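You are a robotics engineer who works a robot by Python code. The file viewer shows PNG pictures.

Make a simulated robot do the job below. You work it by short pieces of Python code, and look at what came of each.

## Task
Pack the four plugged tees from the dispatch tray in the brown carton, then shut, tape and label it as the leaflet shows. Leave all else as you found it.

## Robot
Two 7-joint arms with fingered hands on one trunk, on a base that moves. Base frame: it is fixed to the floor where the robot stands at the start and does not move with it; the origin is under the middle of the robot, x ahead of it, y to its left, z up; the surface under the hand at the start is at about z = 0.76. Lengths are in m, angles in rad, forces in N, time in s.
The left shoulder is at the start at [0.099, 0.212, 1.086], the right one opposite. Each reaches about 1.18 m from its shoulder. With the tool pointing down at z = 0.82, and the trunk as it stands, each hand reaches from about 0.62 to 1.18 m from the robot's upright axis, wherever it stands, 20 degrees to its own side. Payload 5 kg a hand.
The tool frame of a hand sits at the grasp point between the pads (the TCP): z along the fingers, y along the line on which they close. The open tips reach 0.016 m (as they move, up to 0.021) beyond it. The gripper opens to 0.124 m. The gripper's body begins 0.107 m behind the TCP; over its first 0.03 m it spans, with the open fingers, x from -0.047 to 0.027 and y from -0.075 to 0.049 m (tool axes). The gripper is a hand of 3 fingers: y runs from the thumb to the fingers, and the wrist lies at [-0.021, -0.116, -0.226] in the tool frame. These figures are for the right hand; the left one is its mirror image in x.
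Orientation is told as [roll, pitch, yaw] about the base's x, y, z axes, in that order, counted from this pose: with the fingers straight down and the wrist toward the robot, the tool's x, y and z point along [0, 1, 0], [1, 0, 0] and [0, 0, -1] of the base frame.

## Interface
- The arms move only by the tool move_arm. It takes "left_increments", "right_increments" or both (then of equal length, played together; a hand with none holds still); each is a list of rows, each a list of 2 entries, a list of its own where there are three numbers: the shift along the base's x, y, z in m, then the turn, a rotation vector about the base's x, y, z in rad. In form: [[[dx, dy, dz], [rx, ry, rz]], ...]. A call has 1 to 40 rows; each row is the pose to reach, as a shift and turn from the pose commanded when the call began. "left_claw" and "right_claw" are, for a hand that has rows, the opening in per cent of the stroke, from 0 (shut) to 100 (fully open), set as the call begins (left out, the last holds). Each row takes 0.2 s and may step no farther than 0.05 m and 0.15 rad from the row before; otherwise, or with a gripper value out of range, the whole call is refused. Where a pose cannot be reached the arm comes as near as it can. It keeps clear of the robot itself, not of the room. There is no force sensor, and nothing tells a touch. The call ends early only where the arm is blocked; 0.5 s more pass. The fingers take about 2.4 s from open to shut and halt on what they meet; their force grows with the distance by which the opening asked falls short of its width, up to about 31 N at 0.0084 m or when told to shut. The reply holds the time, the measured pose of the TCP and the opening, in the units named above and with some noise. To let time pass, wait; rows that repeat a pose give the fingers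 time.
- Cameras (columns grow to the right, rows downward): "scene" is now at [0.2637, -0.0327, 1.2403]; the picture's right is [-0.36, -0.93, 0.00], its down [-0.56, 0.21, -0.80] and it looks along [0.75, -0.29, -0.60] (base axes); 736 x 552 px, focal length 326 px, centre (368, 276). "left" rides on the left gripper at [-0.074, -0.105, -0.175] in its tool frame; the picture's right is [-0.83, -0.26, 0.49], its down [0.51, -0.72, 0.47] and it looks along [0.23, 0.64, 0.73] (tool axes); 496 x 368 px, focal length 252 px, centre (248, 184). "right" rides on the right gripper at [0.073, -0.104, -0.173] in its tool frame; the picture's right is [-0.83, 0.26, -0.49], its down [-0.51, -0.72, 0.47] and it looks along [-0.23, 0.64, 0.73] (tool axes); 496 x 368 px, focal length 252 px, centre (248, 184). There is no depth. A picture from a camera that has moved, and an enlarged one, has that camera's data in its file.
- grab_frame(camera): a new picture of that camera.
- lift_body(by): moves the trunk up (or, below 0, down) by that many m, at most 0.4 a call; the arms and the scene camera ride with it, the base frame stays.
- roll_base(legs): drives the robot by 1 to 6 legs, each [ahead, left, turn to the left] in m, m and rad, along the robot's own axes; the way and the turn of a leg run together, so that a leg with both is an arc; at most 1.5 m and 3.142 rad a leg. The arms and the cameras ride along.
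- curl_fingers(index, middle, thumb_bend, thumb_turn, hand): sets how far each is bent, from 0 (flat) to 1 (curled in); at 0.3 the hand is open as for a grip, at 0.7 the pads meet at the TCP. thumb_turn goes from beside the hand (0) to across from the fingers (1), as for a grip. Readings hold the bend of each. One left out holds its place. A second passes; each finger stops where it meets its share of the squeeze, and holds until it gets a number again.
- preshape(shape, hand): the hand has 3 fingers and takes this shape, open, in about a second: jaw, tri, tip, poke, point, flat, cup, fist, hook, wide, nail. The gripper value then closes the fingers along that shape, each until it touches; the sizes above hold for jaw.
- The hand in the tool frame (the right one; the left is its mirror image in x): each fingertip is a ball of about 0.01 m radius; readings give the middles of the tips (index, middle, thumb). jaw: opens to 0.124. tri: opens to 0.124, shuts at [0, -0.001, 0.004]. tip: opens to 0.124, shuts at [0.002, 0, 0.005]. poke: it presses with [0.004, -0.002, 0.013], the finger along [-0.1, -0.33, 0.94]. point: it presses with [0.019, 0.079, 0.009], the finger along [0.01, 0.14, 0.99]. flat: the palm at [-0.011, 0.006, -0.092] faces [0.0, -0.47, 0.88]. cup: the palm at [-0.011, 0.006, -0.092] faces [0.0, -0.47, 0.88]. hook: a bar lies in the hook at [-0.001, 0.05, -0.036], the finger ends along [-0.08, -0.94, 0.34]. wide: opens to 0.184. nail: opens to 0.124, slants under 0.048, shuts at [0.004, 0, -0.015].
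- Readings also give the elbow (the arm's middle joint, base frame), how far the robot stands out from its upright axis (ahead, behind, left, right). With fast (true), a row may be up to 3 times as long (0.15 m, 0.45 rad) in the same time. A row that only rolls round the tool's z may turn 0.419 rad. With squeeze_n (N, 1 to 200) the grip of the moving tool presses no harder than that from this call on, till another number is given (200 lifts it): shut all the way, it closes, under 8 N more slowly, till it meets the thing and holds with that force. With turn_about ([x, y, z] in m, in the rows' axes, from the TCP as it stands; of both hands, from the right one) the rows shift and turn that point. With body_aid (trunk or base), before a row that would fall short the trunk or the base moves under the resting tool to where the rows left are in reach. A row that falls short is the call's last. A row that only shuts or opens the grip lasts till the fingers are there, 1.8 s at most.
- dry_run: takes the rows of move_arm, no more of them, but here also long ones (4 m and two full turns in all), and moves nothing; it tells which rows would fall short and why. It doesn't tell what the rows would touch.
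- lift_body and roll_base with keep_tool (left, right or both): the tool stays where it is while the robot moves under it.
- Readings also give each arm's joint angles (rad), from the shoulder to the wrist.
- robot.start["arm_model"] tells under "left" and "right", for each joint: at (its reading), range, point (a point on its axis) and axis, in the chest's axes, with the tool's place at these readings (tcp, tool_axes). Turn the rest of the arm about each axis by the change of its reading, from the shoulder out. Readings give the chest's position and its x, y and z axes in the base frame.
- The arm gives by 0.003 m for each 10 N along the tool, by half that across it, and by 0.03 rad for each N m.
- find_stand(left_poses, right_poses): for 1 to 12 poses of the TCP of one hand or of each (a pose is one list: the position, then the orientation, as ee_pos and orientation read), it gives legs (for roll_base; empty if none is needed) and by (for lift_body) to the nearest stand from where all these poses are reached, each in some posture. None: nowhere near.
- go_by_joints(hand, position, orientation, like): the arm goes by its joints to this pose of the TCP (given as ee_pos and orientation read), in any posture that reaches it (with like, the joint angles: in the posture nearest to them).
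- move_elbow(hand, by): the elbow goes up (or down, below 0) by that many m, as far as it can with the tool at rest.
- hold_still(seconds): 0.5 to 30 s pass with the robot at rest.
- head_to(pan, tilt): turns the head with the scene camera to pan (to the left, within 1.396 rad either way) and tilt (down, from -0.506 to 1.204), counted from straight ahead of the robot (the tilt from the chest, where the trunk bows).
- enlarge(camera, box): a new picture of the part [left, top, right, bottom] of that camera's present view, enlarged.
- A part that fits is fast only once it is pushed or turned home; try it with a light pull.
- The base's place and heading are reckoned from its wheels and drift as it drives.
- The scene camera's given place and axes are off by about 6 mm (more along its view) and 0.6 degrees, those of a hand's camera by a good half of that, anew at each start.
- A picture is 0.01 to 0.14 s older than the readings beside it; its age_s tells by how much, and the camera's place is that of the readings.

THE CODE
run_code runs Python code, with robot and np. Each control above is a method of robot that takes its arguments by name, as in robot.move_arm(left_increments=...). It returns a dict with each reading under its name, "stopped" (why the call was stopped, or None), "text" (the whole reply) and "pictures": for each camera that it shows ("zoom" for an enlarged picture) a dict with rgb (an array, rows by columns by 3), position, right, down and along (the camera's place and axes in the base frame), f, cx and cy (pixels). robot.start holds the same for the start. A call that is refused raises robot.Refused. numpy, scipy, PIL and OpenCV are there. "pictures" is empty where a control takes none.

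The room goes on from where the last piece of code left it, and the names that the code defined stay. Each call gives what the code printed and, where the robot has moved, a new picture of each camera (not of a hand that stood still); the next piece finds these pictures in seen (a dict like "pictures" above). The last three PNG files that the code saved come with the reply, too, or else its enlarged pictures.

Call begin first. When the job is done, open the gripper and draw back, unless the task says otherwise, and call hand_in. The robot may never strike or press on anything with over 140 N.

Request:
begin()

```text
The code runs in /workdir/runs/start0.
time_s: 0.0
left_ee_pos: [0.8067, 0.2253, 0.951]
left_orientation: [0.0, 0.0, -0.001]
left_grip_width: 0.1237
left_shape: jaw
left_bend: [0.3, 0.3, 0.3, 0.97]
left_fingertips: [[-0.0092, 0.0711, 0.0039], [0.016, 0.0704, 0.0048], [-0.0002, -0.0719, 0.0022]]
left_joint angles: [1.548, 0.532, -0.398, 1.887, 0.625, -1.888, 0.524]
left_elbow: [0.4481, 0.444, 0.8588]
right_ee_pos: [0.6432, -0.3795, 1.0186]
right_orientation: [0.001, -0.001, -0.002]
right_grip_width: 0.1238
right_shape: jaw
right_bend: [0.3, 0.3, 0.3, 0.97]
right_fingertips: [[0.0091, 0.0711, 0.0041], [-0.0158, 0.0725, 0.0048], [0.0003, -0.0712, 0.0018]]
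right_joint angles: [0.496, 1.974, 0.293, 2.169, 1.52, -0.979, 0.829]
right_elbow: [0.1603, -0.6491, 1.2773]
trunk travel left (down, up): [-0.275, 0.288]
robot x, y, heading: [-0.0001, -0.0004, -0.006]
stands out: [0.902, 0.297, 0.535, 0.743]
chest position: [0.0836, 0.0003, 1.0978]
chest axes: [[0.8074, 0.0, -0.59], [0.0, 1.0, 0.0], [0.59, 0.0, 0.8074]]
head pan, tilt: [-0.365, 0.637]
at 0 s; pictures: scene, right, left
```

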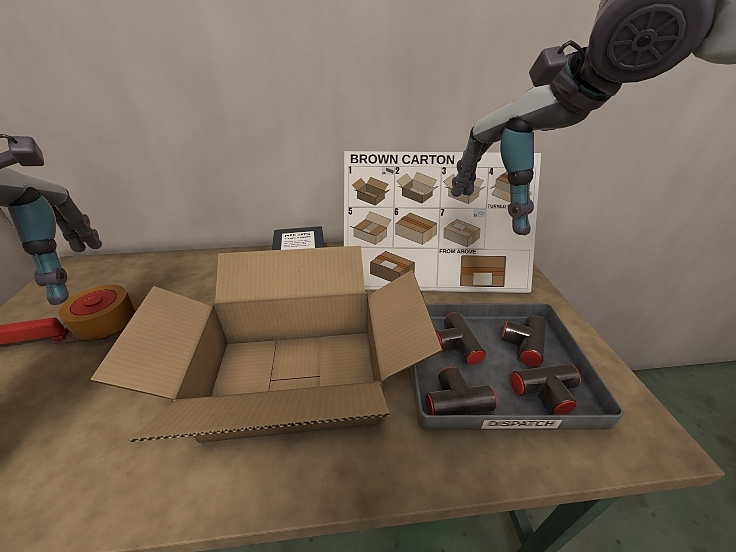

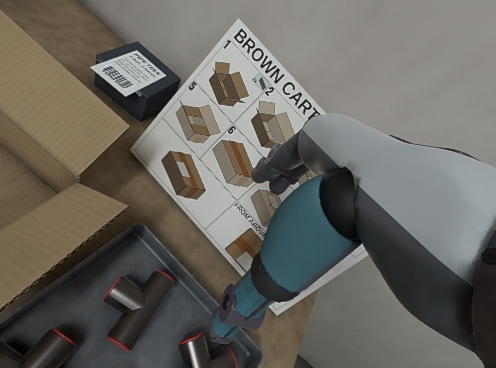

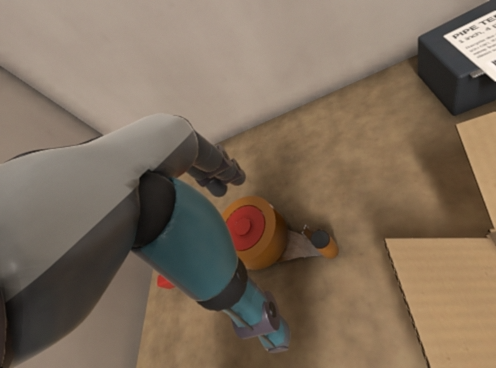

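```python
import json
print(robot.start.keys())
print(robot.start['arm_model'])
r=robot.enlarge(camera='scene',box=[335,140,555,305])
print(r['text'])
```

```text
dict_keys(['stopped', 'text', 'time_s', 'left_ee_pos', 'left_orientation', 'left_grip_width', 'left_shape', 'left_bend', 'left_fingertips', 'left_joint angles', 'left_elbow', 'right_ee_pos', 'right_orientation', 'right_grip_width', 'right_shape', 'right_bend', 'right_fingertips', 'right_joint angles', 'right_elbow', 'trunk travel left (down, up)', 'robot x, y, heading', 'stands out', 'chest position', 'chest axes', 'head pan, tilt', 'pictures', 'arm_model'])
{'left': {'at': [1.54881, 0.53267, -0.39811, 1.8867, 0.62413, -1.88914, 0.52412], 'range': [[-1.15192, 2.96706], [-0.40143, 2.56563], [-2.56563, 2.56563], [0.03491, 2.51327], [-2.86234, 2.86234], [-2.00713, 2.00713], [-3.00197, 3.00197]], 'point': [[0.02, 0.1279, 0.0], [0.02, 0.2117, 0.0], [0.1436, 0.2846, -0.0027], [0.4398, 0.4427, 0.0239], [0.463, 0.3891, 0.1575], [0.4446, 0.2464, 0.4211], [0.4972, 0.2464, 0.4052]], 'axis': [[0.0, -1.0, 0.0], [0.0219, 0.0, 0.9998], [-0.8613, -0.5078, 0.0189], [0.4595, -0.7941, -0.3979], [0.0612, 0.4752, -0.8777], [-0.1449, -0.8658, -0.4789], [-0.9571, -0.0001, 0.2898]], 'slides': [False, False, False, False, False, False, False], 'tcp': [0.6711, 0.2251, 0.3073], 'tool_axes': [[-0.0001, 1.0, -0.0001], [0.8074, 0.0001, 0.5899], [0.5899, 0.0, -0.8074]]}, 'right': {'at': [0.4962, 1.97449, 0.29391, 2.16997, 1.51948, -0.97913, 0.82955], 'range': [[-1.15192, 2.96706], [-0.40143, 2.56563], [-2.56563, 2.56563], [0.03491, 2.51327], [-2.86234, 2.86234], [-2.00713, 2.00713], [-3.00197, 3.00197]], 'point': [[0.02, -0.128, 0.0], [0.02, -0.2117, 0.0], [-0.0068, -0.3437, 0.0496], [-0.0438, -0.6476, 0.19], [0.0634, -0.586, 0.2672], [0.2724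, -0.402, 0.3798], [0.325, -0.402, 0.3639]], 'axis': [[0.0, -1.0, 0.0], [-0.8794, 0.0, -0.4761], [-0.187, -0.9196, 0.3454], [-0.6739, 0.376, 0.6361], [0.6957, 0.6126, 0.375], [0.2138, -0.6751, 0.7061], [0.9572, 0.0004, -0.2895]], 'slides': [False, False, False, False, False, False, False], 'tcp': [0.4989, -0.3806, 0.2662], 'tool_axes': [[-0.0005, 1.0, -0.0001], [0.8072, 0.0005, 0.5902], [0.5902, 0.0002, -0.8072]]}}
3.35 times; it has an f, cx and cy of its own
at 0 s; pictures: 002_zoom.png
```

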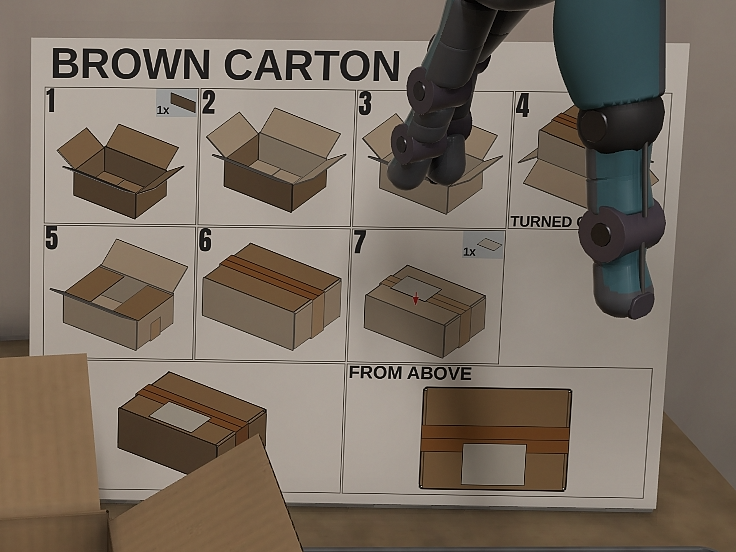

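```python
from scipy.spatial.transform import Rotation as Rot
from PIL import Image, ImageDraw
import cv2, time
np.set_printoptions(precision=4, suppress=True, linewidth=160)
R0=np.array([[0,1,0],[1,0,0],[0,0,-1.]]).T
S={'last':robot.start}
def upd(r):
    if 'left_ee_pos' in r or 'right_ee_pos' in r:
        d=dict(S['last']); d.update({k:v for k,v in r.items()}); S['last']=d
    return r
def o2R(o): return Rot.from_euler('xyz',o).as_matrix()@R0
def R2o(R): return Rot.from_matrix(R@R0.T).as_euler('xyz')
def pose(h):
    r=S['last']; return np.array(r[h+'_ee_pos']), o2R(r[h+'_orientation'])
CMD={h:pose(h) for h in('left','right')}
def ray(pic,u,v):
    d=np.array(pic['along'])+np.array(pic['right'])*(u-pic['cx'])/pic['f']+np.array(pic['down'])*(v-pic['cy'])/pic['f']
    return np.array(pic['position']), d/np.linalg.norm(d)
def onz(pic,u,v,z):
    p,d=ray(pic,u,v); return p+d*(z-p[2])/d[2]
def proj(pic,P):
    q=np.array(P)-np.array(pic['position']); z=q@np.array(pic['along'])
    return np.array([pic['cx']+pic['f']*(q@np.array(pic['right']))/z, pic['cy']+pic['f']*(q@np.array(pic['down']))/z])
def tri(obs):
    A=np.zeros((3,3));b=np.zeros(3)
    for pic,u,v in obs:
        p,d=ray(pic,u,v);M=np.eye(3)-np.outer(d,d);A+=M;b+=M@p
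    X=np.linalg.solve(A,b)
    return X,[float(np.round(np.linalg.norm(proj(pic,X)-[u,v]),1)) for pic,u,v in obs]
r=upd(robot.move_arm(right_increments=[[[0,-0.03*i,0.015*i],[0,0,0]] for i in range(1,7)]))
print(r['text'])
r=robot.enlarge(camera='scene',box=[335,140,555,305])
```

```text
time_s: 1.7
left_ee_pos: [0.8066, 0.2252, 0.951]
left_orientation: [0.0, 0.0, -0.001]
left_grip_width: 0.1237
left_shape: jaw
left_bend: [0.3, 0.3, 0.3, 0.97]
left_fingertips: [[-0.0092, 0.0711, 0.0039], [0.016, 0.0704, 0.0048], [-0.0002, -0.0719, 0.0022]]
left_joint angles: [1.548, 0.532, -0.398, 1.887, 0.625, -1.888, 0.524]
left_elbow: [0.4481, 0.444, 0.8588]
right_ee_pos: [0.6431, -0.5613, 1.1077]
right_orientation: [0.005, -0.003, -0.001]
right_grip_width: 0.1236
right_shape: jaw
right_bend: [0.3, 0.3, 0.3, 0.97]
right_fingertips: [[0.0091, 0.0711, 0.0041], [-0.0158, 0.0725, 0.0048], [0.0003, -0.0712, 0.0018]]
right_joint angles: [0.789, 1.775, 0.206, 1.831, 1.682, -1.244, 0.312]
right_elbow: [0.1185, -0.6807, 1.1937]
right joints allow a turn about the tool's z of: [2.967, -2.793]
trunk travel left (down, up): [-0.275, 0.288]
robot x, y, heading: [-0.0001, -0.0004, -0.006]
stands out: [0.902, 0.297, 0.534, 0.76]
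chest position: [0.0835, 0.0002, 1.0978]
chest axes: [[0.8074, 0.0001, -0.59], [0.0, 1.0, 0.0001], [0.59, -0.0001, 0.8074]]
head pan, tilt: [-0.365, 0.637]
at 2 s; pictures: scene, right, 004_zoom.png
```

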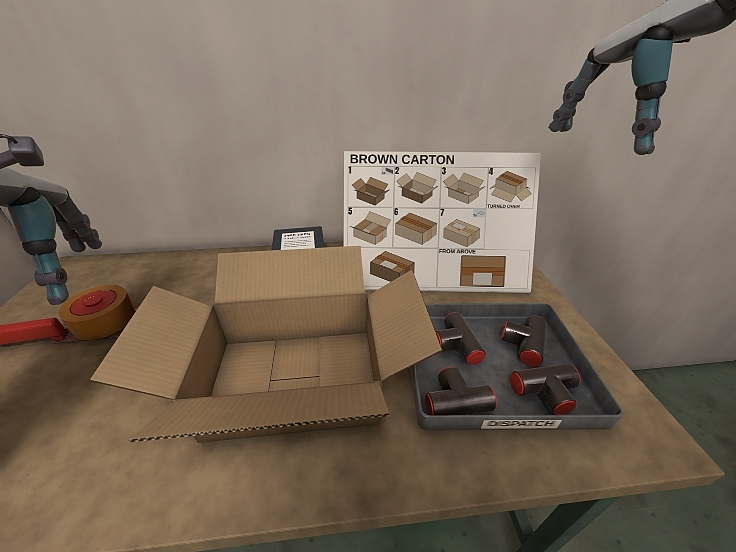

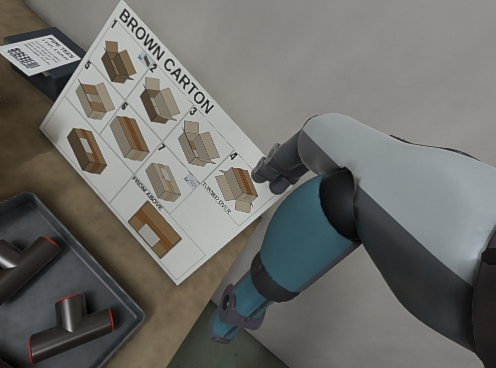

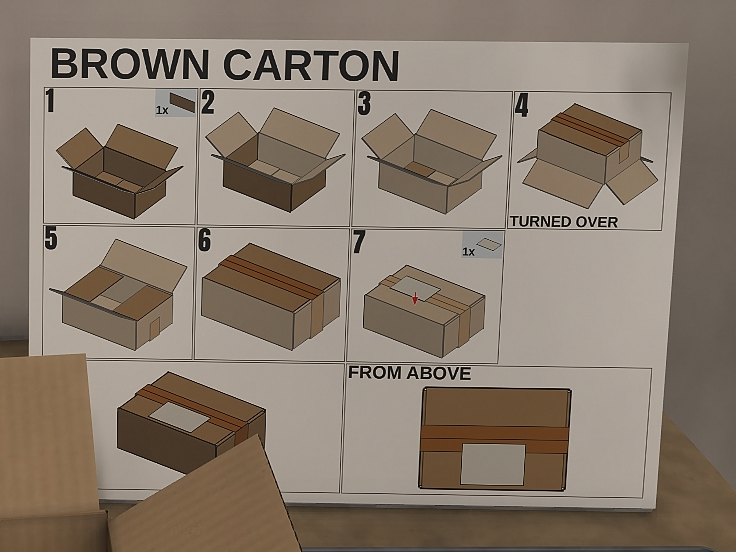

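```python
def save(pic,name): Image.fromarray(pic['rgb'].astype(np.uint8)).save(name)
a=robot.enlarge(camera='scene',box=[435,203,535,293])['pictures']['zoom']
b=robot.enlarge(camera='scene',box=[345,203,445,293])['pictures']['zoom']
c=robot.enlarge(camera='scene',box=[240,200,360,290])['pictures']['zoom']
```

```text
at 2 s; pictures: 006_zoom.png, 007_zoom.png, 008_zoom.png
```

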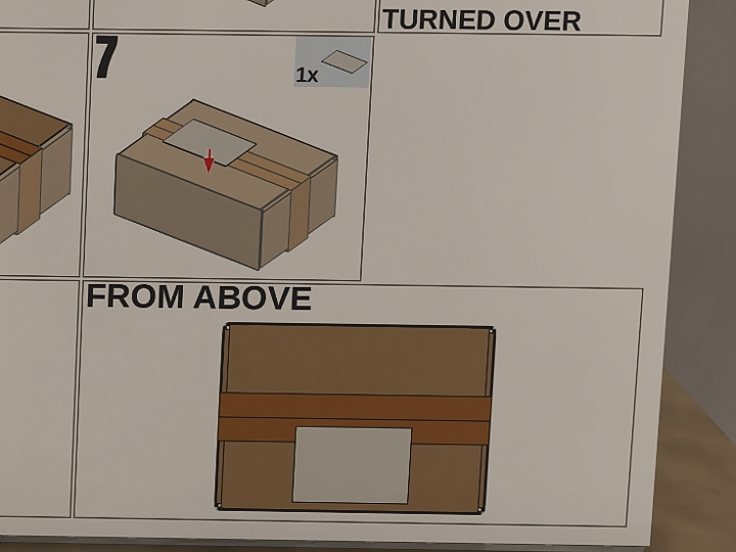

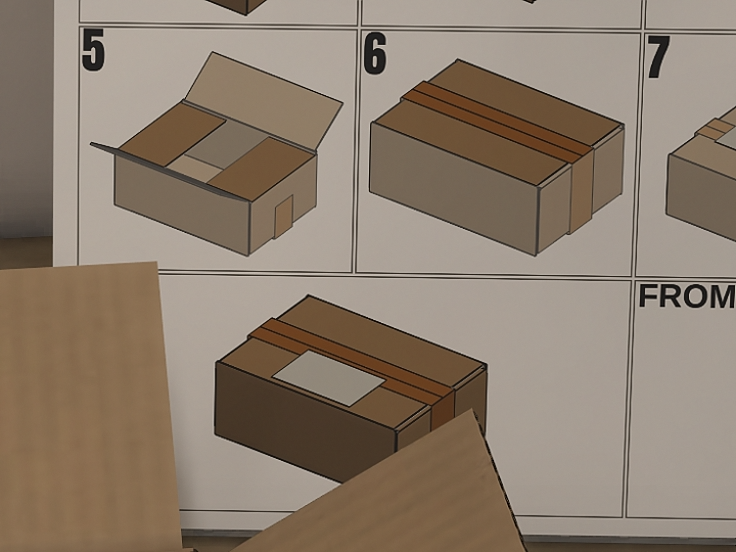

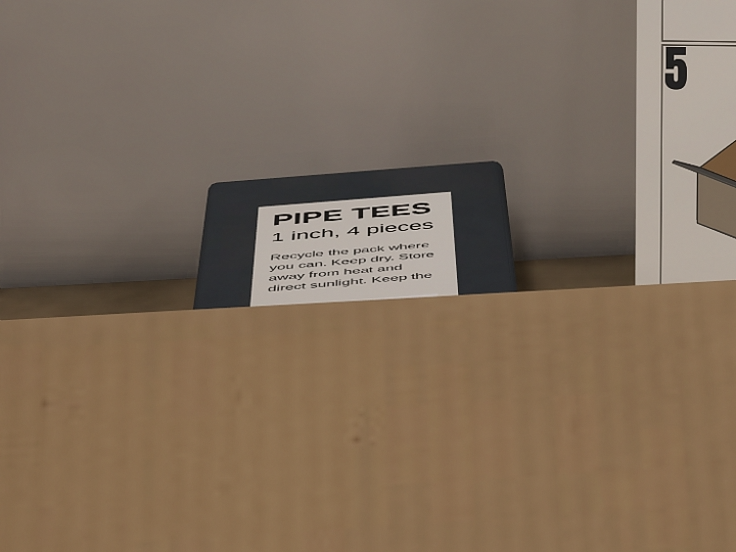

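```python
P0=seen['scene'] if 'scene' in seen else None
r=upd(robot.head_to(pan=0.35,tilt=0.7)); P1=r['pictures']['scene']
print({k:v for k,v in P1.items() if k!='rgb'})
```

```text
Traceback (most recent call last):
  File "code4", line 3, in <module>
    r=upd(robot.head_to(pan=0.35,tilt=0.7)); P1=r['pictures']['scene']
                                                ~~~~~~~~~~~~~^^^^^^^^^
KeyError: 'scene'
at 3 s; pictures: scene
```

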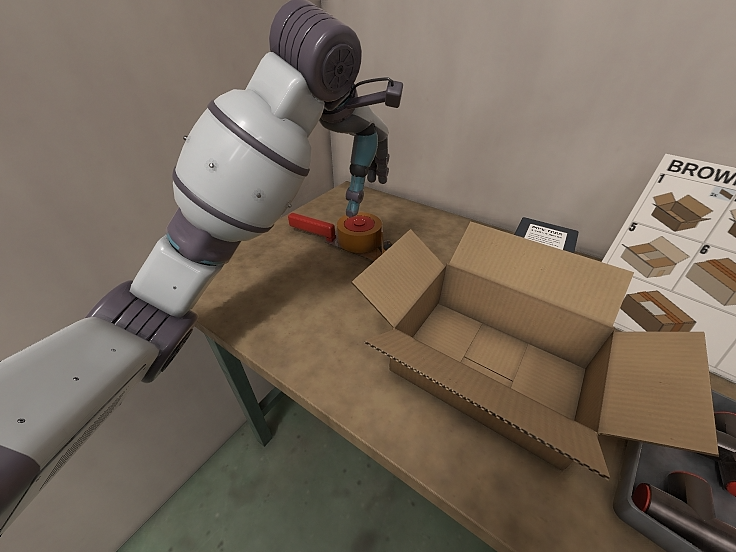

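```python
P1=seen['scene']
P0=robot.start['pictures']['scene']
for n,(u,v) in dict(tableFR=(724,476),tableF=(100,552),tableBL=(55,257),tableBR=(537,267),cartFL=(197,442),cartFR=(381,424),trayFL=(420,431),trayFR=(615,431)).items():
    print(n,onz(P0,u,v,0.76))
for n,(u,v) in dict(tableFL=(193,316),tableBL=(345,182),tableF=(495,548),cartFL=(391,372),cartFR=(563,470)).items():
    print(n,onz(P1,u,v,0.76))
for n,(a,b) in dict(BL=((213,305),(446,265)),BR=((367,293),(614,327)),FL=((175,399),(396,329)),FR=((381,381),(598,433)),flapBL=((218,254),(471,222)),flapBR=((361,247),(634,272)),flapFL=((130,440),(365,342)),flapFR=((389,415),(609,478)),flapLf=((92,379),(352,282)),flapLb=((155,287),(411,229)),flapRf=((441,350),(718,454)),flapRb=((414,270),(703,333))).items():
    print(n,tri([(P0,*a),(P1,*b)]))
print(P1['position'])
z=robot.enlarge(camera='scene',box=[275,175,425,290])
```

```text
tableFR [ 0.2732 -0.5517  0.76  ]
tableF [0.4797 0.216  0.76  ]
tableBL [1.2486 0.49   0.76  ]
tableBR [ 0.7511 -0.6829  0.76  ]
cartFL [0.5769 0.116  0.76  ]
cartFR [ 0.5062 -0.1465  0.76  ]
trayFL [ 0.4751 -0.1972  0.76  ]
trayFR [ 0.3705 -0.4716  0.76  ]
tableFL [0.5574 0.5062 0.76  ]
tableBL [1.2332 0.4707 0.76  ]
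tableF [ 0.3906 -0.0754  0.76  ]
cartFL [0.57   0.1027 0.76  ]
cartFR [ 0.5055 -0.1547  0.76  ]
BL (array([0.6998, 0.0555, 0.9054]), [0.5, 0.5])
BR (array([ 0.6428, -0.1758,  0.9055]), [0.3, 0.3])
FL (array([0.5335, 0.0919, 0.9156]), [1.5, 1.3])
FR (array([ 0.4777, -0.1312,  0.9106]), [1.1, 1.3])
flapBL (array([0.7482, 0.0327, 0.9638]), [0.6, 0.6])
flapBR (array([ 0.6991, -0.1863,  0.9582]), [0.2, 0.2])
flapFL (array([0.4725, 0.1111, 0.9528]), [1.6, 1.3])
flapFR (array([ 0.4108, -0.1098,  0.9579]), [0.9, 1.2])
flapLf (array([0.5686, 0.1661, 0.9435]), [1.1, 0.8])
flapLb (array([0.7172, 0.1225, 0.9481]), [0.3, 0.2])
flapRf (array([ 0.4601, -0.1946,  0.9584]), [0.9, 1.3])
flapRb (array([ 0.6316, -0.2516,  0.9382]), [0.8, 1.0])
[0.2618 0.0308 1.2346]
at 3 s; pictures: 011_zoom.png
```

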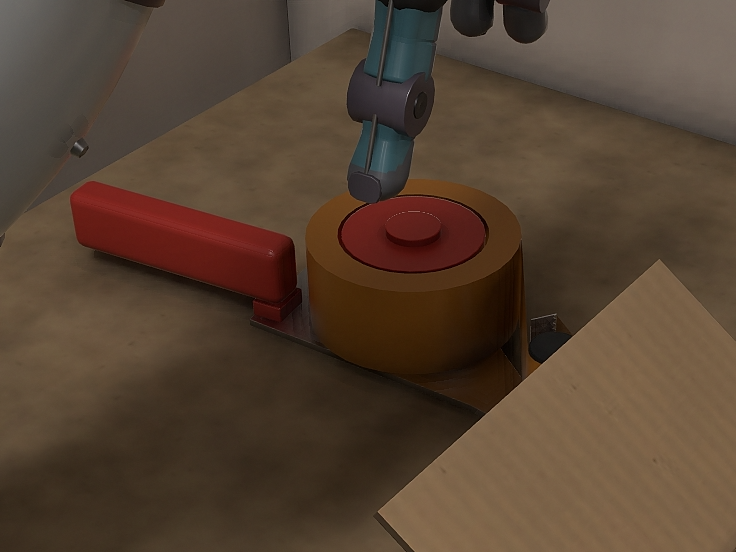

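```python
r=upd(robot.lift_body(by=0.2)); print(r['text'])
P2=robot.grab_frame(camera='scene')['pictures']['scene']; save(P2,'p2.png')
r=upd(robot.head_to(pan=-0.3,tilt=1.0))
print(r['text'])
```

```text
time_s: 6.2
left_ee_pos: [0.8079, 0.2262, 1.1478]
left_orientation: [-0.004, 0.002, -0.002]
left_grip_width: 0.1237
left_shape: jaw
left_bend: [0.3, 0.3, 0.3, 0.97]
left_fingertips: [[-0.0092, 0.0711, 0.0039], [0.016, 0.0704, 0.0048], [-0.0002, -0.0719, 0.0022]]
left_joint angles: [1.344, 0.459, -0.367, 1.773, 0.553, -1.866, 0.436]
left_elbow: [0.4325, 0.4118, 1.0573]
right_ee_pos: [0.6443, -0.5609, 1.3067]
right_orientation: [0.0, 0.006, 0.001]
right_grip_width: 0.1236
right_shape: jaw
right_bend: [0.3, 0.3, 0.3, 0.97]
right_fingertips: [[0.0091, 0.0711, 0.0041], [-0.0158, 0.0725, 0.0048], [0.0003, -0.0712, 0.0018]]
right_joint angles: [0.361, 1.895, 0.29, 1.745, 1.766, -1.124, 0.284]
right_elbow: [0.0984, -0.6602, 1.4447]
trunk travel left (down, up): [-0.475, 0.088]
robot x, y, heading: [0.0, -0.0004, -0.006]
stands out: [0.903, 0.26, 0.501, 0.746]
chest position: [0.0419, -0.0003, 1.291]
chest axes: [[0.9199, 0.0001, -0.3923], [-0.0001, 1.0, 0.0], [0.3923, 0.0, 0.9199]]
head pan, tilt: [0.351, 0.7]
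time_s: 7.6
left_ee_pos: [0.8064, 0.2259, 1.15]
left_orientation: [-0.002, 0.001, -0.002]
left_grip_width: 0.1237
left_shape: jaw
left_bend: [0.3, 0.3, 0.3, 0.97]
left_fingertips: [[-0.0092, 0.0711, 0.0039], [0.016, 0.0704, 0.0048], [-0.0002, -0.0719, 0.0022]]
left_joint angles: [1.346, 0.459, -0.367, 1.773, 0.553, -1.866, 0.436]
left_elbow: [0.4293, 0.4115, 1.058]
right_ee_pos: [0.6426, -0.5608, 1.3094]
right_orientation: [-0.003, 0.003, 0.003]
right_grip_width: 0.1236
right_shape: jaw
right_bend: [0.3, 0.3, 0.3, 0.97]
right_fingertips: [[0.0091, 0.0711, 0.0041], [-0.0158, 0.0725, 0.0048], [0.0003, -0.0712, 0.0018]]
right_joint angles: [0.363, 1.895, 0.29, 1.745, 1.766, -1.124, 0.284]
right_elbow: [0.0984, -0.6602, 1.4447]
trunk travel left (down, up): [-0.475, 0.088]
robot x, y, heading: [-0.0001, -0.0004, -0.006]
stands out: [0.902, 0.26, 0.502, 0.746]
chest position: [0.0413, -0.0007, 1.2914]
chest axes: [[0.9203, 0.0, -0.3913], [0.0, 1.0, 0.0], [0.3913, 0.0, 0.9203]]
head pan, tilt: [-0.3, 1.002]
at 8 s; pictures: scene, right, left, p2.png
```

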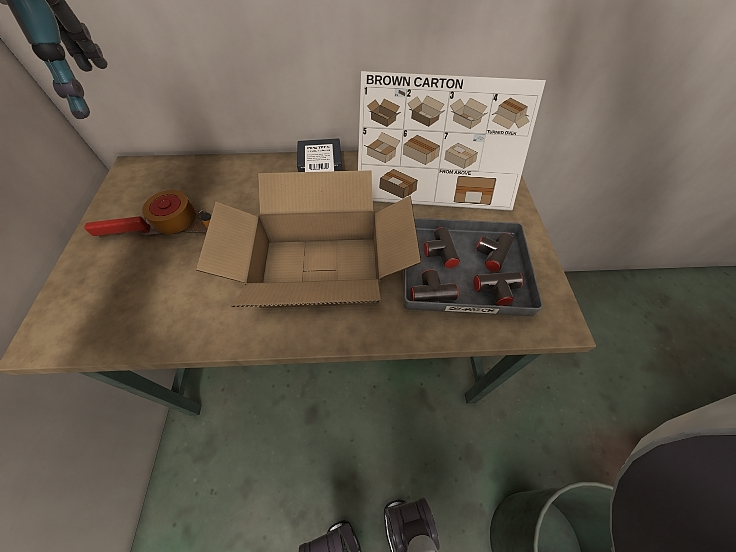

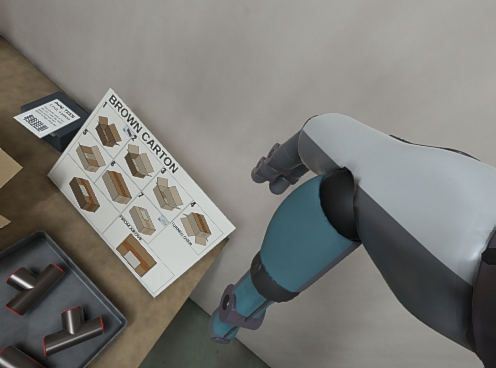

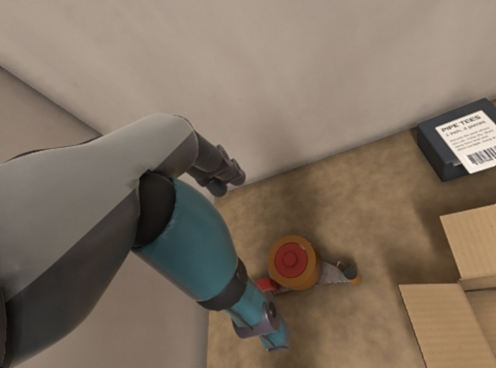

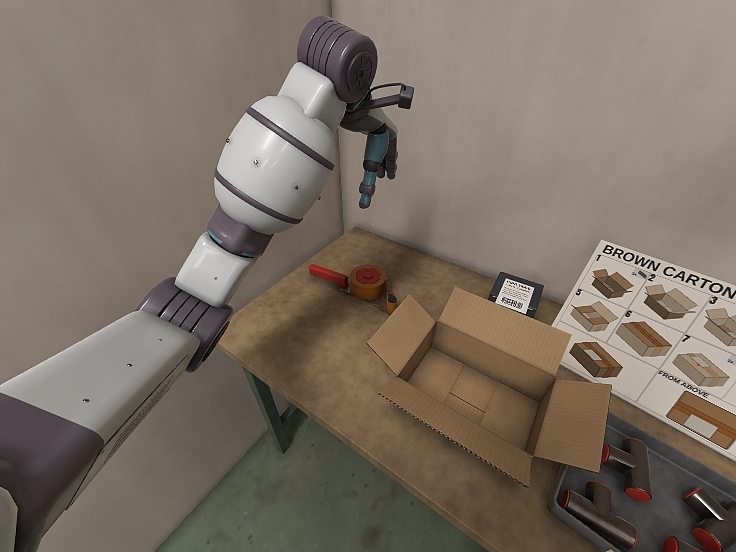

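```python
P3=seen['scene']; L3=seen['left']; R3=seen['right']
pts=dict(BL=((213,305),(446,265),(259,215),(438,321)),BR=((367,293),(614,327),(374,211),(557,376)),FL=((175,399),(396,329),(248,283),(398,376)),FR=((381,381),(598,433),(377,279),(532,455)),flapBL=((218,254),(471,222),(259,173),(455,287)),flapBR=((361,247),(634,272),(371,171),(571,334)),flapFL=((130,440),(365,342),(231,306),(377,393)),flapFR=((389,415),(609,478),(380,301),(528,487)),flapLf=((92,379),(352,282),(196,269),(367,342)),flapLb=((155,287),(411,229),(215,202),(408,294)),flapRf=((441,350),(718,454),(420,262),(600,472)),flapRb=((414,270),(703,333),(410,196),(611,384)))
for n,q in pts.items():
    print(n,tri([(P0,*q[0]),(P1,*q[1]),(P3,*q[2]),(P2,*q[3])]))
print('tableFR',tri([(P0,724,476),(P3,596,347)]))
print('tableBL',tri([(P1,345,182),(P3,118,156),(P2,355,227)]))
print('tableFL',tri([(P1,193,316),(P2,219,338)]))
print('wall floor',onz(P3,131,550,0),onz(P3,168,410,0),onz(P2,158,550,0),onz(P2,268,428,0),onz(P3,570,271,0),onz(P3,735,266,0))
print('bin',onz(P3,580,483,0.3),onz(P3,492,520,0.0),onz(P3,540,530,0.3))
print('feet',onz(P3,410,500,0.03))
z=robot.enlarge(camera='scene',box=[75,160,235,280])
z2=robot.enlarge(camera='left',box=[250,215,380,312])
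```

```text
BL (array([0.7364, 0.0588, 0.8808]), [2.8, 1.9, 2.7, 1.9])
BR (array([ 0.6727, -0.1895,  0.8819]), [1.9, 2.1, 2.2, 2.2])
FL (array([0.5598, 0.1005, 0.8881]), [2.8, 3.6, 2.5, 0.2])
FR (array([ 0.4877, -0.136 ,  0.9006]), [1.9, 4.5, 2.9, 1.8])
flapBL (array([0.8116, 0.0366, 0.9306]), [2.9, 2.6, 2.9, 0.9])
flapBR (array([ 0.7482, -0.2061,  0.9293]), [2.1, 3.3, 2.3, 1.0])
flapFL (array([0.4867, 0.119 , 0.937 ]), [1.5, 3.9, 3.9, 1.1])
flapFR (array([ 0.4188, -0.1156,  0.9474]), [3.3, 4.1, 2.8, 2.5])
flapLf (array([0.5912, 0.1777, 0.9248]), [2.6, 2.7, 3.4, 1.2])
flapLb (array([0.7582, 0.135 , 0.9236]), [1.5, 2.4, 3.0, 0.9])
flapRf (array([ 0.4813, -0.2152,  0.9321]), [3.7, 5.0, 2.7, 4.0])
flapRb (array([ 0.6533, -0.2645,  0.9234]), [0.8, 3.8, 2.6, 1.2])
tableFR (array([ 0.2754, -0.5515,  0.7622]), [2.5, 1.3])
tableBL (array([1.2374, 0.4683, 0.7612]), [1.3, 2.6, 1.3])
tableFL (array([0.8712, 1.0092, 0.2578]), [0.3, 0.2])
wall floor [0.2454 0.7951 0.    ] [0.6752 0.6849 0.    ] [0.1878 0.7973 0.    ] [0.679  0.6782 0.    ] [ 0.7733 -1.3081  0.    ] [ 0.543  -2.1594  0.    ]
bin [ 0.0083 -0.6112  0.3   ] [-0.0412 -0.4056  0.    ] [-0.0516 -0.4388  0.3   ]
feet [ 0.0995 -0.1495  0.03  ]
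at 8 s; pictures: 016_zoom.png, 017_zoom.png
```

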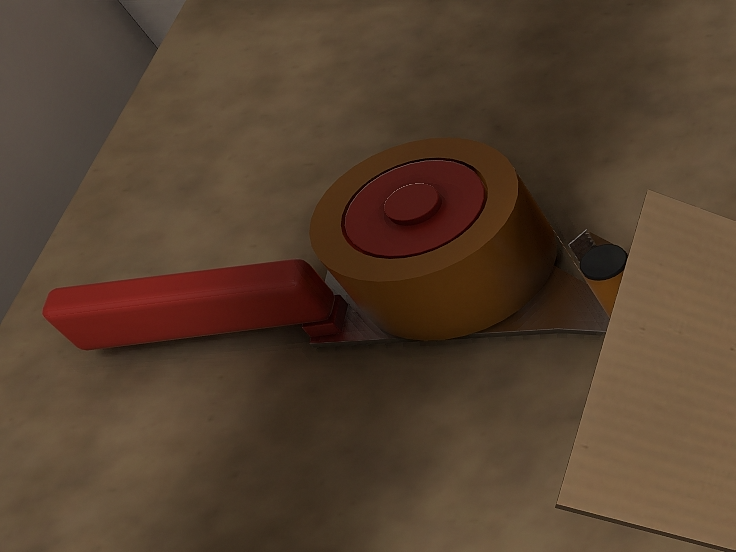

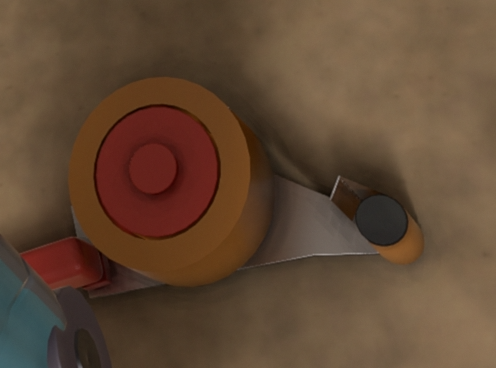

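```python
AM=robot.start['arm_model']
def fk_chest(h,q):
    m=AM[h]; T=np.eye(4); pts=[];axs=[]
    for i in range(7):
        p=np.array(m['point'][i]);a=np.array(m['axis'][i]);a=a/np.linalg.norm(a)
        pts.append(T[:3,:3]@p+T[:3,3]);axs.append(T[:3,:3]@a)
        R=Rot.from_rotvec(a*(q[i]-m['at'][i])).as_matrix();M=np.eye(4);M[:3,:3]=R;M[:3,3]=p-R@p;T=T@M
    return T[:3,:3]@np.array(m['tcp'])+T[:3,3], T[:3,:3]@np.array(m['tool_axes']).T, np.array(pts), np.array(axs)
def chest():
    r=S['last']; return np.array(r['chest position']), np.array(r['chest axes']).T
def fk(h,q,ch=None):
    c,C=ch or chest(); p,R,pts,axs=fk_chest(h,q); return c+C@p, C@R, c+pts@C.T, axs@C.T
for h in('left','right'):
    p,R,pts,_=fk(h,S['last'][h+'_joint angles']); print(p,R2o(R),pose(h)[0]);print(pts)
def sync(h=None):
    for k in ([h] if h else ['left','right']): CMD[k]=pose(k)
def rows_for(h,wps,step=0.03,astep=0.12,n=None):
    p0,Rc=CMD[h]; rows=[];p,R=p0,Rc
    for j,(q,Q) in enumerate(wps):
        q=p if q is None else np.array(q,float); Q=R if Q is None else Q
        rv=Rot.from_matrix(Q@R.T).as_rotvec()
        k=n[j] if n else max(1,int(np.ceil(max(np.linalg.norm(q-p)/step,np.linalg.norm(rv)/astep)-1e-6)))
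        for i in range(1,k+1):
            rows.append((p+(q-p)*i/k, Rot.from_rotvec(rv*i/k).as_matrix()@R))
        p,R=q,Q
    return rows
def inc(h,rows):
    p0,Rc=CMD[h]
    return [[(p-p0).tolist(),Rot.from_matrix(R@Rc.T).as_rotvec().tolist()] for p,R in rows]
def brief(r,hs=('left','right')):
    L=S['last']
    for h in hs:
        p,R=pose(h); e=p-CMD[h][0]; er=Rot.from_matrix(R@CMD[h][1].T).as_rotvec()
        print(h,'p',p,'o',np.array(L[h+'_orientation']),'w',L[h+'_grip_width'],'err',np.round(e*1000,1),np.round(er,3),'elb',L[h+'_elbow'],'q',L[h+'_joint angles'])
    if r.get('stopped'): print('STOPPED',r['stopped'])
def play(rowsd,claw=None,quiet=False,**kw):
    n=max(len(v) for v in rowsd.values())
    rowsd={h:list(v)+[v[-1]]*(n-len(v)) for h,v in rowsd.items()}
    for s in range(0,n,40):
        a=dict(kw)
        for h,v in rowsd.items():
            a[h+'_increments']=inc(h,v[s:s+40])
            if claw and claw.get(h) is not None: a[h+'_claw']=claw[h]
        r=upd(robot.move_arm(**a))
        if r.get('stopped'):
            print('STOPPED:',r['stopped'])
            for h in rowsd: sync(h)
            break
        for h,v in rowsd.items(): CMD[h]=v[s:s+40][-1]
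    if not quiet: brief(r,list(rowsd))
    return r
def mv(h,p=None,R=None,claw=None,step=0.03,astep=0.12,wps=None,hold=0,**kw):
    rows=rows_for(h,wps or [(p,R)],step,astep); rows+=[rows[-1]]*hold
    return play({h:rows},claw={h:claw},**kw)
def dry(h,wps):
    rows=rows_for(h,wps,0.08,0.3)
    r=robot.dry_run(**{h+'_increments':inc(h,rows)}); return r['text']
def grab(c): return robot.grab_frame(camera=c)['pictures'][c]
def zoom(c,box): return robot.enlarge(camera=c,box=[int(b) for b in box])['pictures']['zoom']
r=upd(robot.roll_base(legs=[[-0.17,0.06,0],[0,0,-0.255]])); sync(); print(r['text'])
r=upd(robot.head_to(pan=0,tilt=0.75))
```

```text
[0.8057 0.2244 1.1499] [-0.0012 -0.0001 -0.002 ] [0.8064 0.2259 1.15  ]
[[0.0597 0.1272 1.2836]
 [0.0597 0.211  1.2836]
 [0.1639 0.2746 1.2081]
 [0.4314 0.4114 1.0558]
 [0.5348 0.3676 1.1487]
 [0.69   0.2462 1.3754]
 [0.7231 0.2461 1.3316]]
[ 0.6425 -0.5621  1.3086] [-0.0006  0.0011  0.0014] [ 0.6426 -0.5608  1.3094]
[[ 0.0597 -0.1287  1.2836]
 [ 0.0597 -0.2124  1.2836]
 [ 0.0615 -0.3485  1.3293]
 [ 0.1004 -0.6626  1.4442]
 [ 0.2412 -0.6597  1.4816]
 [ 0.527  -0.5834  1.5341]
 [ 0.56   -0.5834  1.4902]]
time_s: 10.6
left_ee_pos: [0.6697, 0.0745, 1.1497]
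left_orientation: [-0.001, 0.0, -0.253]
left_grip_width: 0.1237
left_shape: jaw
left_bend: [0.3, 0.3, 0.3, 0.97]
left_fingertips: [[-0.0092, 0.0711, 0.0039], [0.016, 0.0704, 0.0048], [-0.0002, -0.0719, 0.0022]]
left_joint angles: [1.346, 0.459, -0.367, 1.773, 0.553, -1.866, 0.436]
left_elbow: [0.3546, 0.3503, 1.0575]
right_ee_pos: [0.3162, -0.6453, 1.3089]
right_orientation: [-0.002, 0.001, -0.25]
right_grip_width: 0.1237
right_shape: jaw
right_bend: [0.3, 0.3, 0.3, 0.97]
right_fingertips: [[0.0091, 0.0711, 0.0041], [-0.0158, 0.0725, 0.0048], [0.0003, -0.0712, 0.0018]]
right_joint angles: [0.363, 1.895, 0.29, 1.747, 1.766, -1.124, 0.284]
right_elbow: [-0.2305, -0.6093, 1.4447]
trunk travel left (down, up): [-0.474, 0.089]
robot x, y, heading: [-0.1688, 0.0594, -0.253]
stands out: [0.902, 0.26, 0.502, 0.746]
chest position: [-0.1256, 0.0484, 1.2918]
chest axes: [[0.8912, -0.2288, -0.3916], [0.2486, 0.9686, -0.0001], [0.3793, -0.0972, 0.9201]]
head pan, tilt: [-0.3, 1.002]
at 12 s; pictures: scene, right, left
```

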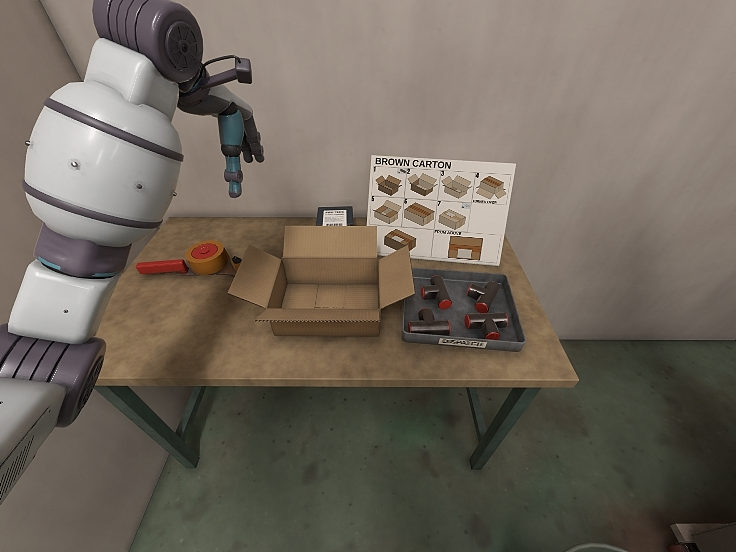

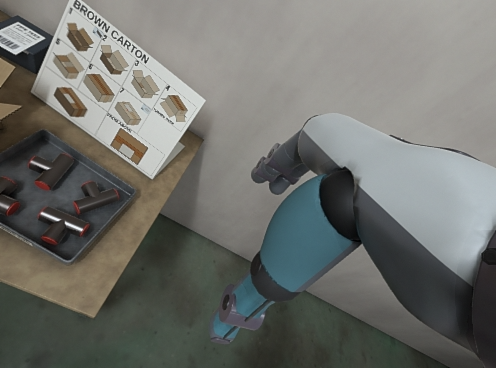

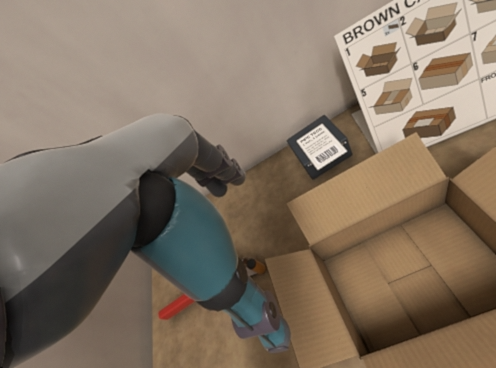

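```python
TH=-0.26
def Rz(a): return Rot.from_euler('z',a).as_matrix()
def Ry(a): return Rot.from_euler('y',a).as_matrix()
def Rx(a): return Rot.from_euler('x',a).as_matrix()
TW=Rz(-TH)   # base -> table
def pose(h):
    r=S['last']; return TW@np.array(r[h+'_ee_pos']), TW@o2R(r[h+'_orientation'])
def chest():
    r=S['last']; return TW@np.array(r['chest position']), TW@np.array(r['chest axes']).T
def inc(h,rows):
    p0,Rc=CMD[h]
    return [[(TW.T@(p-p0)).tolist(),(TW.T@Rot.from_matrix(R@Rc.T).as_rotvec()).tolist()] for p,R in rows]
def brief(r,hs=('left','right')):
    L=S['last']
    for h in hs:
        p,R=pose(h); e=p-CMD[h][0]; er=Rot.from_matrix(R@CMD[h][1].T).as_rotvec()
        print(h,'p',p,'o',np.round(R2o(R),3),'w',L[h+'_grip_width'],'err',np.round(e*1000,1),np.round(er,3),'elb',np.round(TW@np.array(L[h+'_elbow']),3),'q',L[h+'_joint angles'])
CAL={c:np.zeros(6) for c in('scene','left','right')}
def cam(pic,c):
    d=dict(pic); d['cam']=c
    d['p_raw']=TW@np.array(pic['position']); d['R_raw']=TW@np.array([pic['right'],pic['down'],pic['along']]).T
    U,_,Vt=np.linalg.svd(d['R_raw']); d['R_raw']=U@Vt
    return recal(d)
def recal(d):
    k=CAL[d['cam']]; R=d['R_raw']@Rot.from_rotvec(k[:3]).as_matrix()
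    d['position']=d['p_raw']+d['R_raw']@k[3:]; d['right'],d['down'],d['along']=R.T
    return d
def grab(c): return cam(robot.grab_frame(camera=c)['pictures'][c],c)
def zoom(c,box): return cam(robot.enlarge(camera=c,box=[int(b) for b in box])['pictures']['zoom'],c)
def gbj(h,p,R,like=None):
    a=dict(hand=h,position=(TW.T@np.array(p)).tolist(),orientation=R2o(TW.T@R).tolist())
    if like is not None: a['like']=list(map(float,like))
    r=upd(robot.go_by_joints(**a)); sync(h); brief(r,[h]); 
    if r.get('stopped'): print('STOPPED',r['stopped'])
    return r
sync(); brief({})
print(chest())
DB=[grab('scene'),grab('left'),grab('right')]
for pan,tilt in[(0.4,0.7),(-0.5,0.6),(0,0.45)]:
    upd(robot.head_to(pan=pan,tilt=tilt)); DB.append(grab('scene'))
upd(robot.head_to(pan=0,tilt=0.6))
sc=DB[0]
print('roll',onz(sc,205,248,0.82),'handle end',onz(sc,138,266,0.8),'roller',onz(sc,237,259,0.82))
mv('left',[0.62,0.50,1.10],o2R([0,0,0])); DB.append(grab('left'))
mv('right',[0.50,-0.33,1.12],o2R([0,0,0])); DB.append(grab('right'))
```

```text
left p [0.6279 0.2442 1.15  ] o [-0.001  0.     0.007] w 0.1237 err [0. 0. 0.] [0. 0. 0.] elb [0.253 0.43  1.058] q [1.346, 0.459, -0.367, 1.773, 0.553, -1.866, 0.436]
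right p [ 0.4712 -0.5423  1.3091] o [-0.002  0.001  0.01 ] w 0.1237 err [0. 0. 0.] [0. 0. 0.] elb [-0.066 -0.648  1.445] q [0.363, 1.895, 0.29, 1.747, 1.766, -1.124, 0.284]
(array([-0.134 ,  0.0144,  1.2918]), array([[ 0.9202, -0.0088,  0.3914],
       [ 0.008 ,  1.    ,  0.0034],
       [-0.3914,  0.    ,  0.9202]]))
roll [0.8178 0.5226 0.82  ] handle end [0.7553 0.7066 0.8   ] roller [0.766  0.4083 0.82  ]
left p [0.6202 0.501  1.1023] o [-0.003  0.    -0.001] w 0.1237 err [0.2 1.  2.3] [-0.003  0.    -0.001] elb [0.158 0.543 1.053] q [1.183, 0.733, -0.115, 1.604, 0.754, -1.653, 0.103]
right p [ 0.5001 -0.3291  1.1203] o [ 0.    -0.003 -0.002] w 0.1237 err [0.1 0.9 0.3] [-0.    -0.003 -0.002] elb [ 0.052 -0.589  1.509] q [-0.091, 2.152, 0.365, 2.089, 1.326, -0.738, 1.07]
at 22 s; pictures: scene, right, left
```

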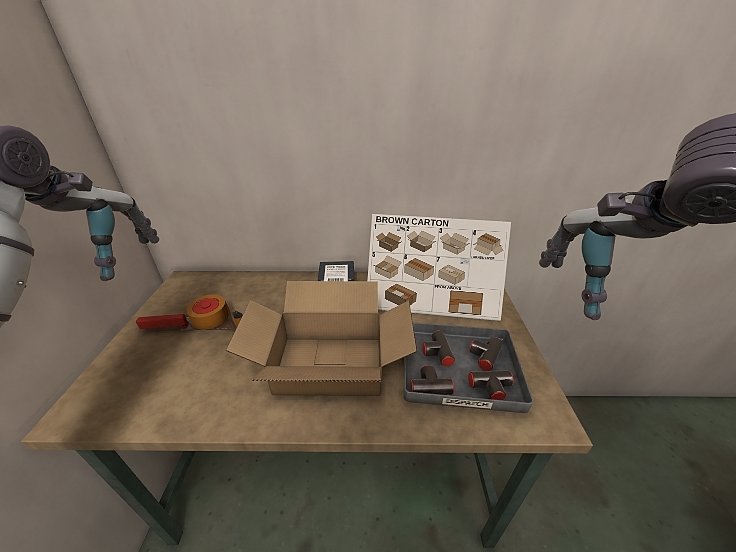

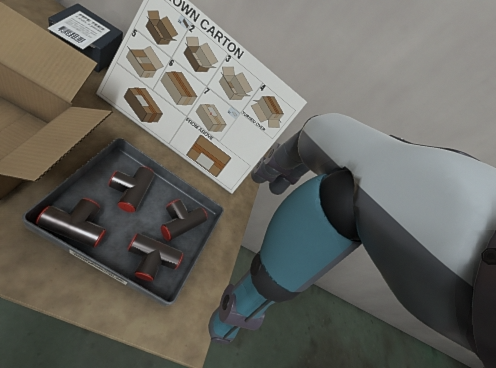

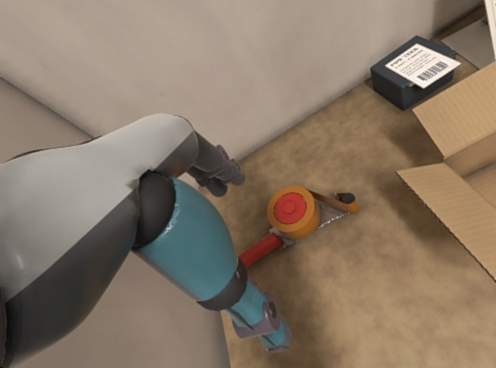

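```python
def zoomat(c,P,half,pic=None):
    pic=pic or grab(c); u,v=proj(pic,P); H,W=pic['rgb'].shape[:2]; hh=half*H/W
    u=np.clip(u,half,W-half); v=np.clip(v,hh,H-hh)
    return zoom(c,[u-half,v-hh,u+half,v+hh])
def big(pic,name,s=2):
    im=Image.fromarray(pic['rgb'].astype(np.uint8)); im.resize((int(im.width*s),int(im.height*s)),Image.LANCZOS).save(name)
mv('left',[0.66,0.52,0.96],o2R([0,0,0])); DB.append(grab('left'))
G1=zoomat('left',[0.785,0.44,0.79],60); big(G1,'g1.png')
mv('left',[0.80,0.56,0.97],o2R([0,0.0,0])); DB.append(grab('left'))
G2=zoomat('left',[0.785,0.47,0.79],100); big(G2,'g2.png')
G2b=zoomat('left',[0.775,0.42,0.79],45); big(G2b,'g2b.png')
```

```text
left p [0.6586 0.5224 0.9606] o [-0.003  0.002 -0.001] w 0.1237 err [-1.4  2.4  0.6] [-0.003  0.002 -0.001] elb [0.139 0.526 1.007] q [1.065, 0.682, -0.133, 1.436, 0.702, -1.4, 0.01]
left p [0.8019 0.5608 0.9697] o [-0.002  0.002 -0.001] w 0.1237 err [ 1.9  0.8 -0.3] [-0.002  0.002 -0.001] elb [0.265 0.463 1.122] q [1.492, 0.527, -0.253, 0.735, 0.642, -1.187, -0.258]
at 26 s; pictures: scene, left, g1.png, g2.png, g2b.png
```

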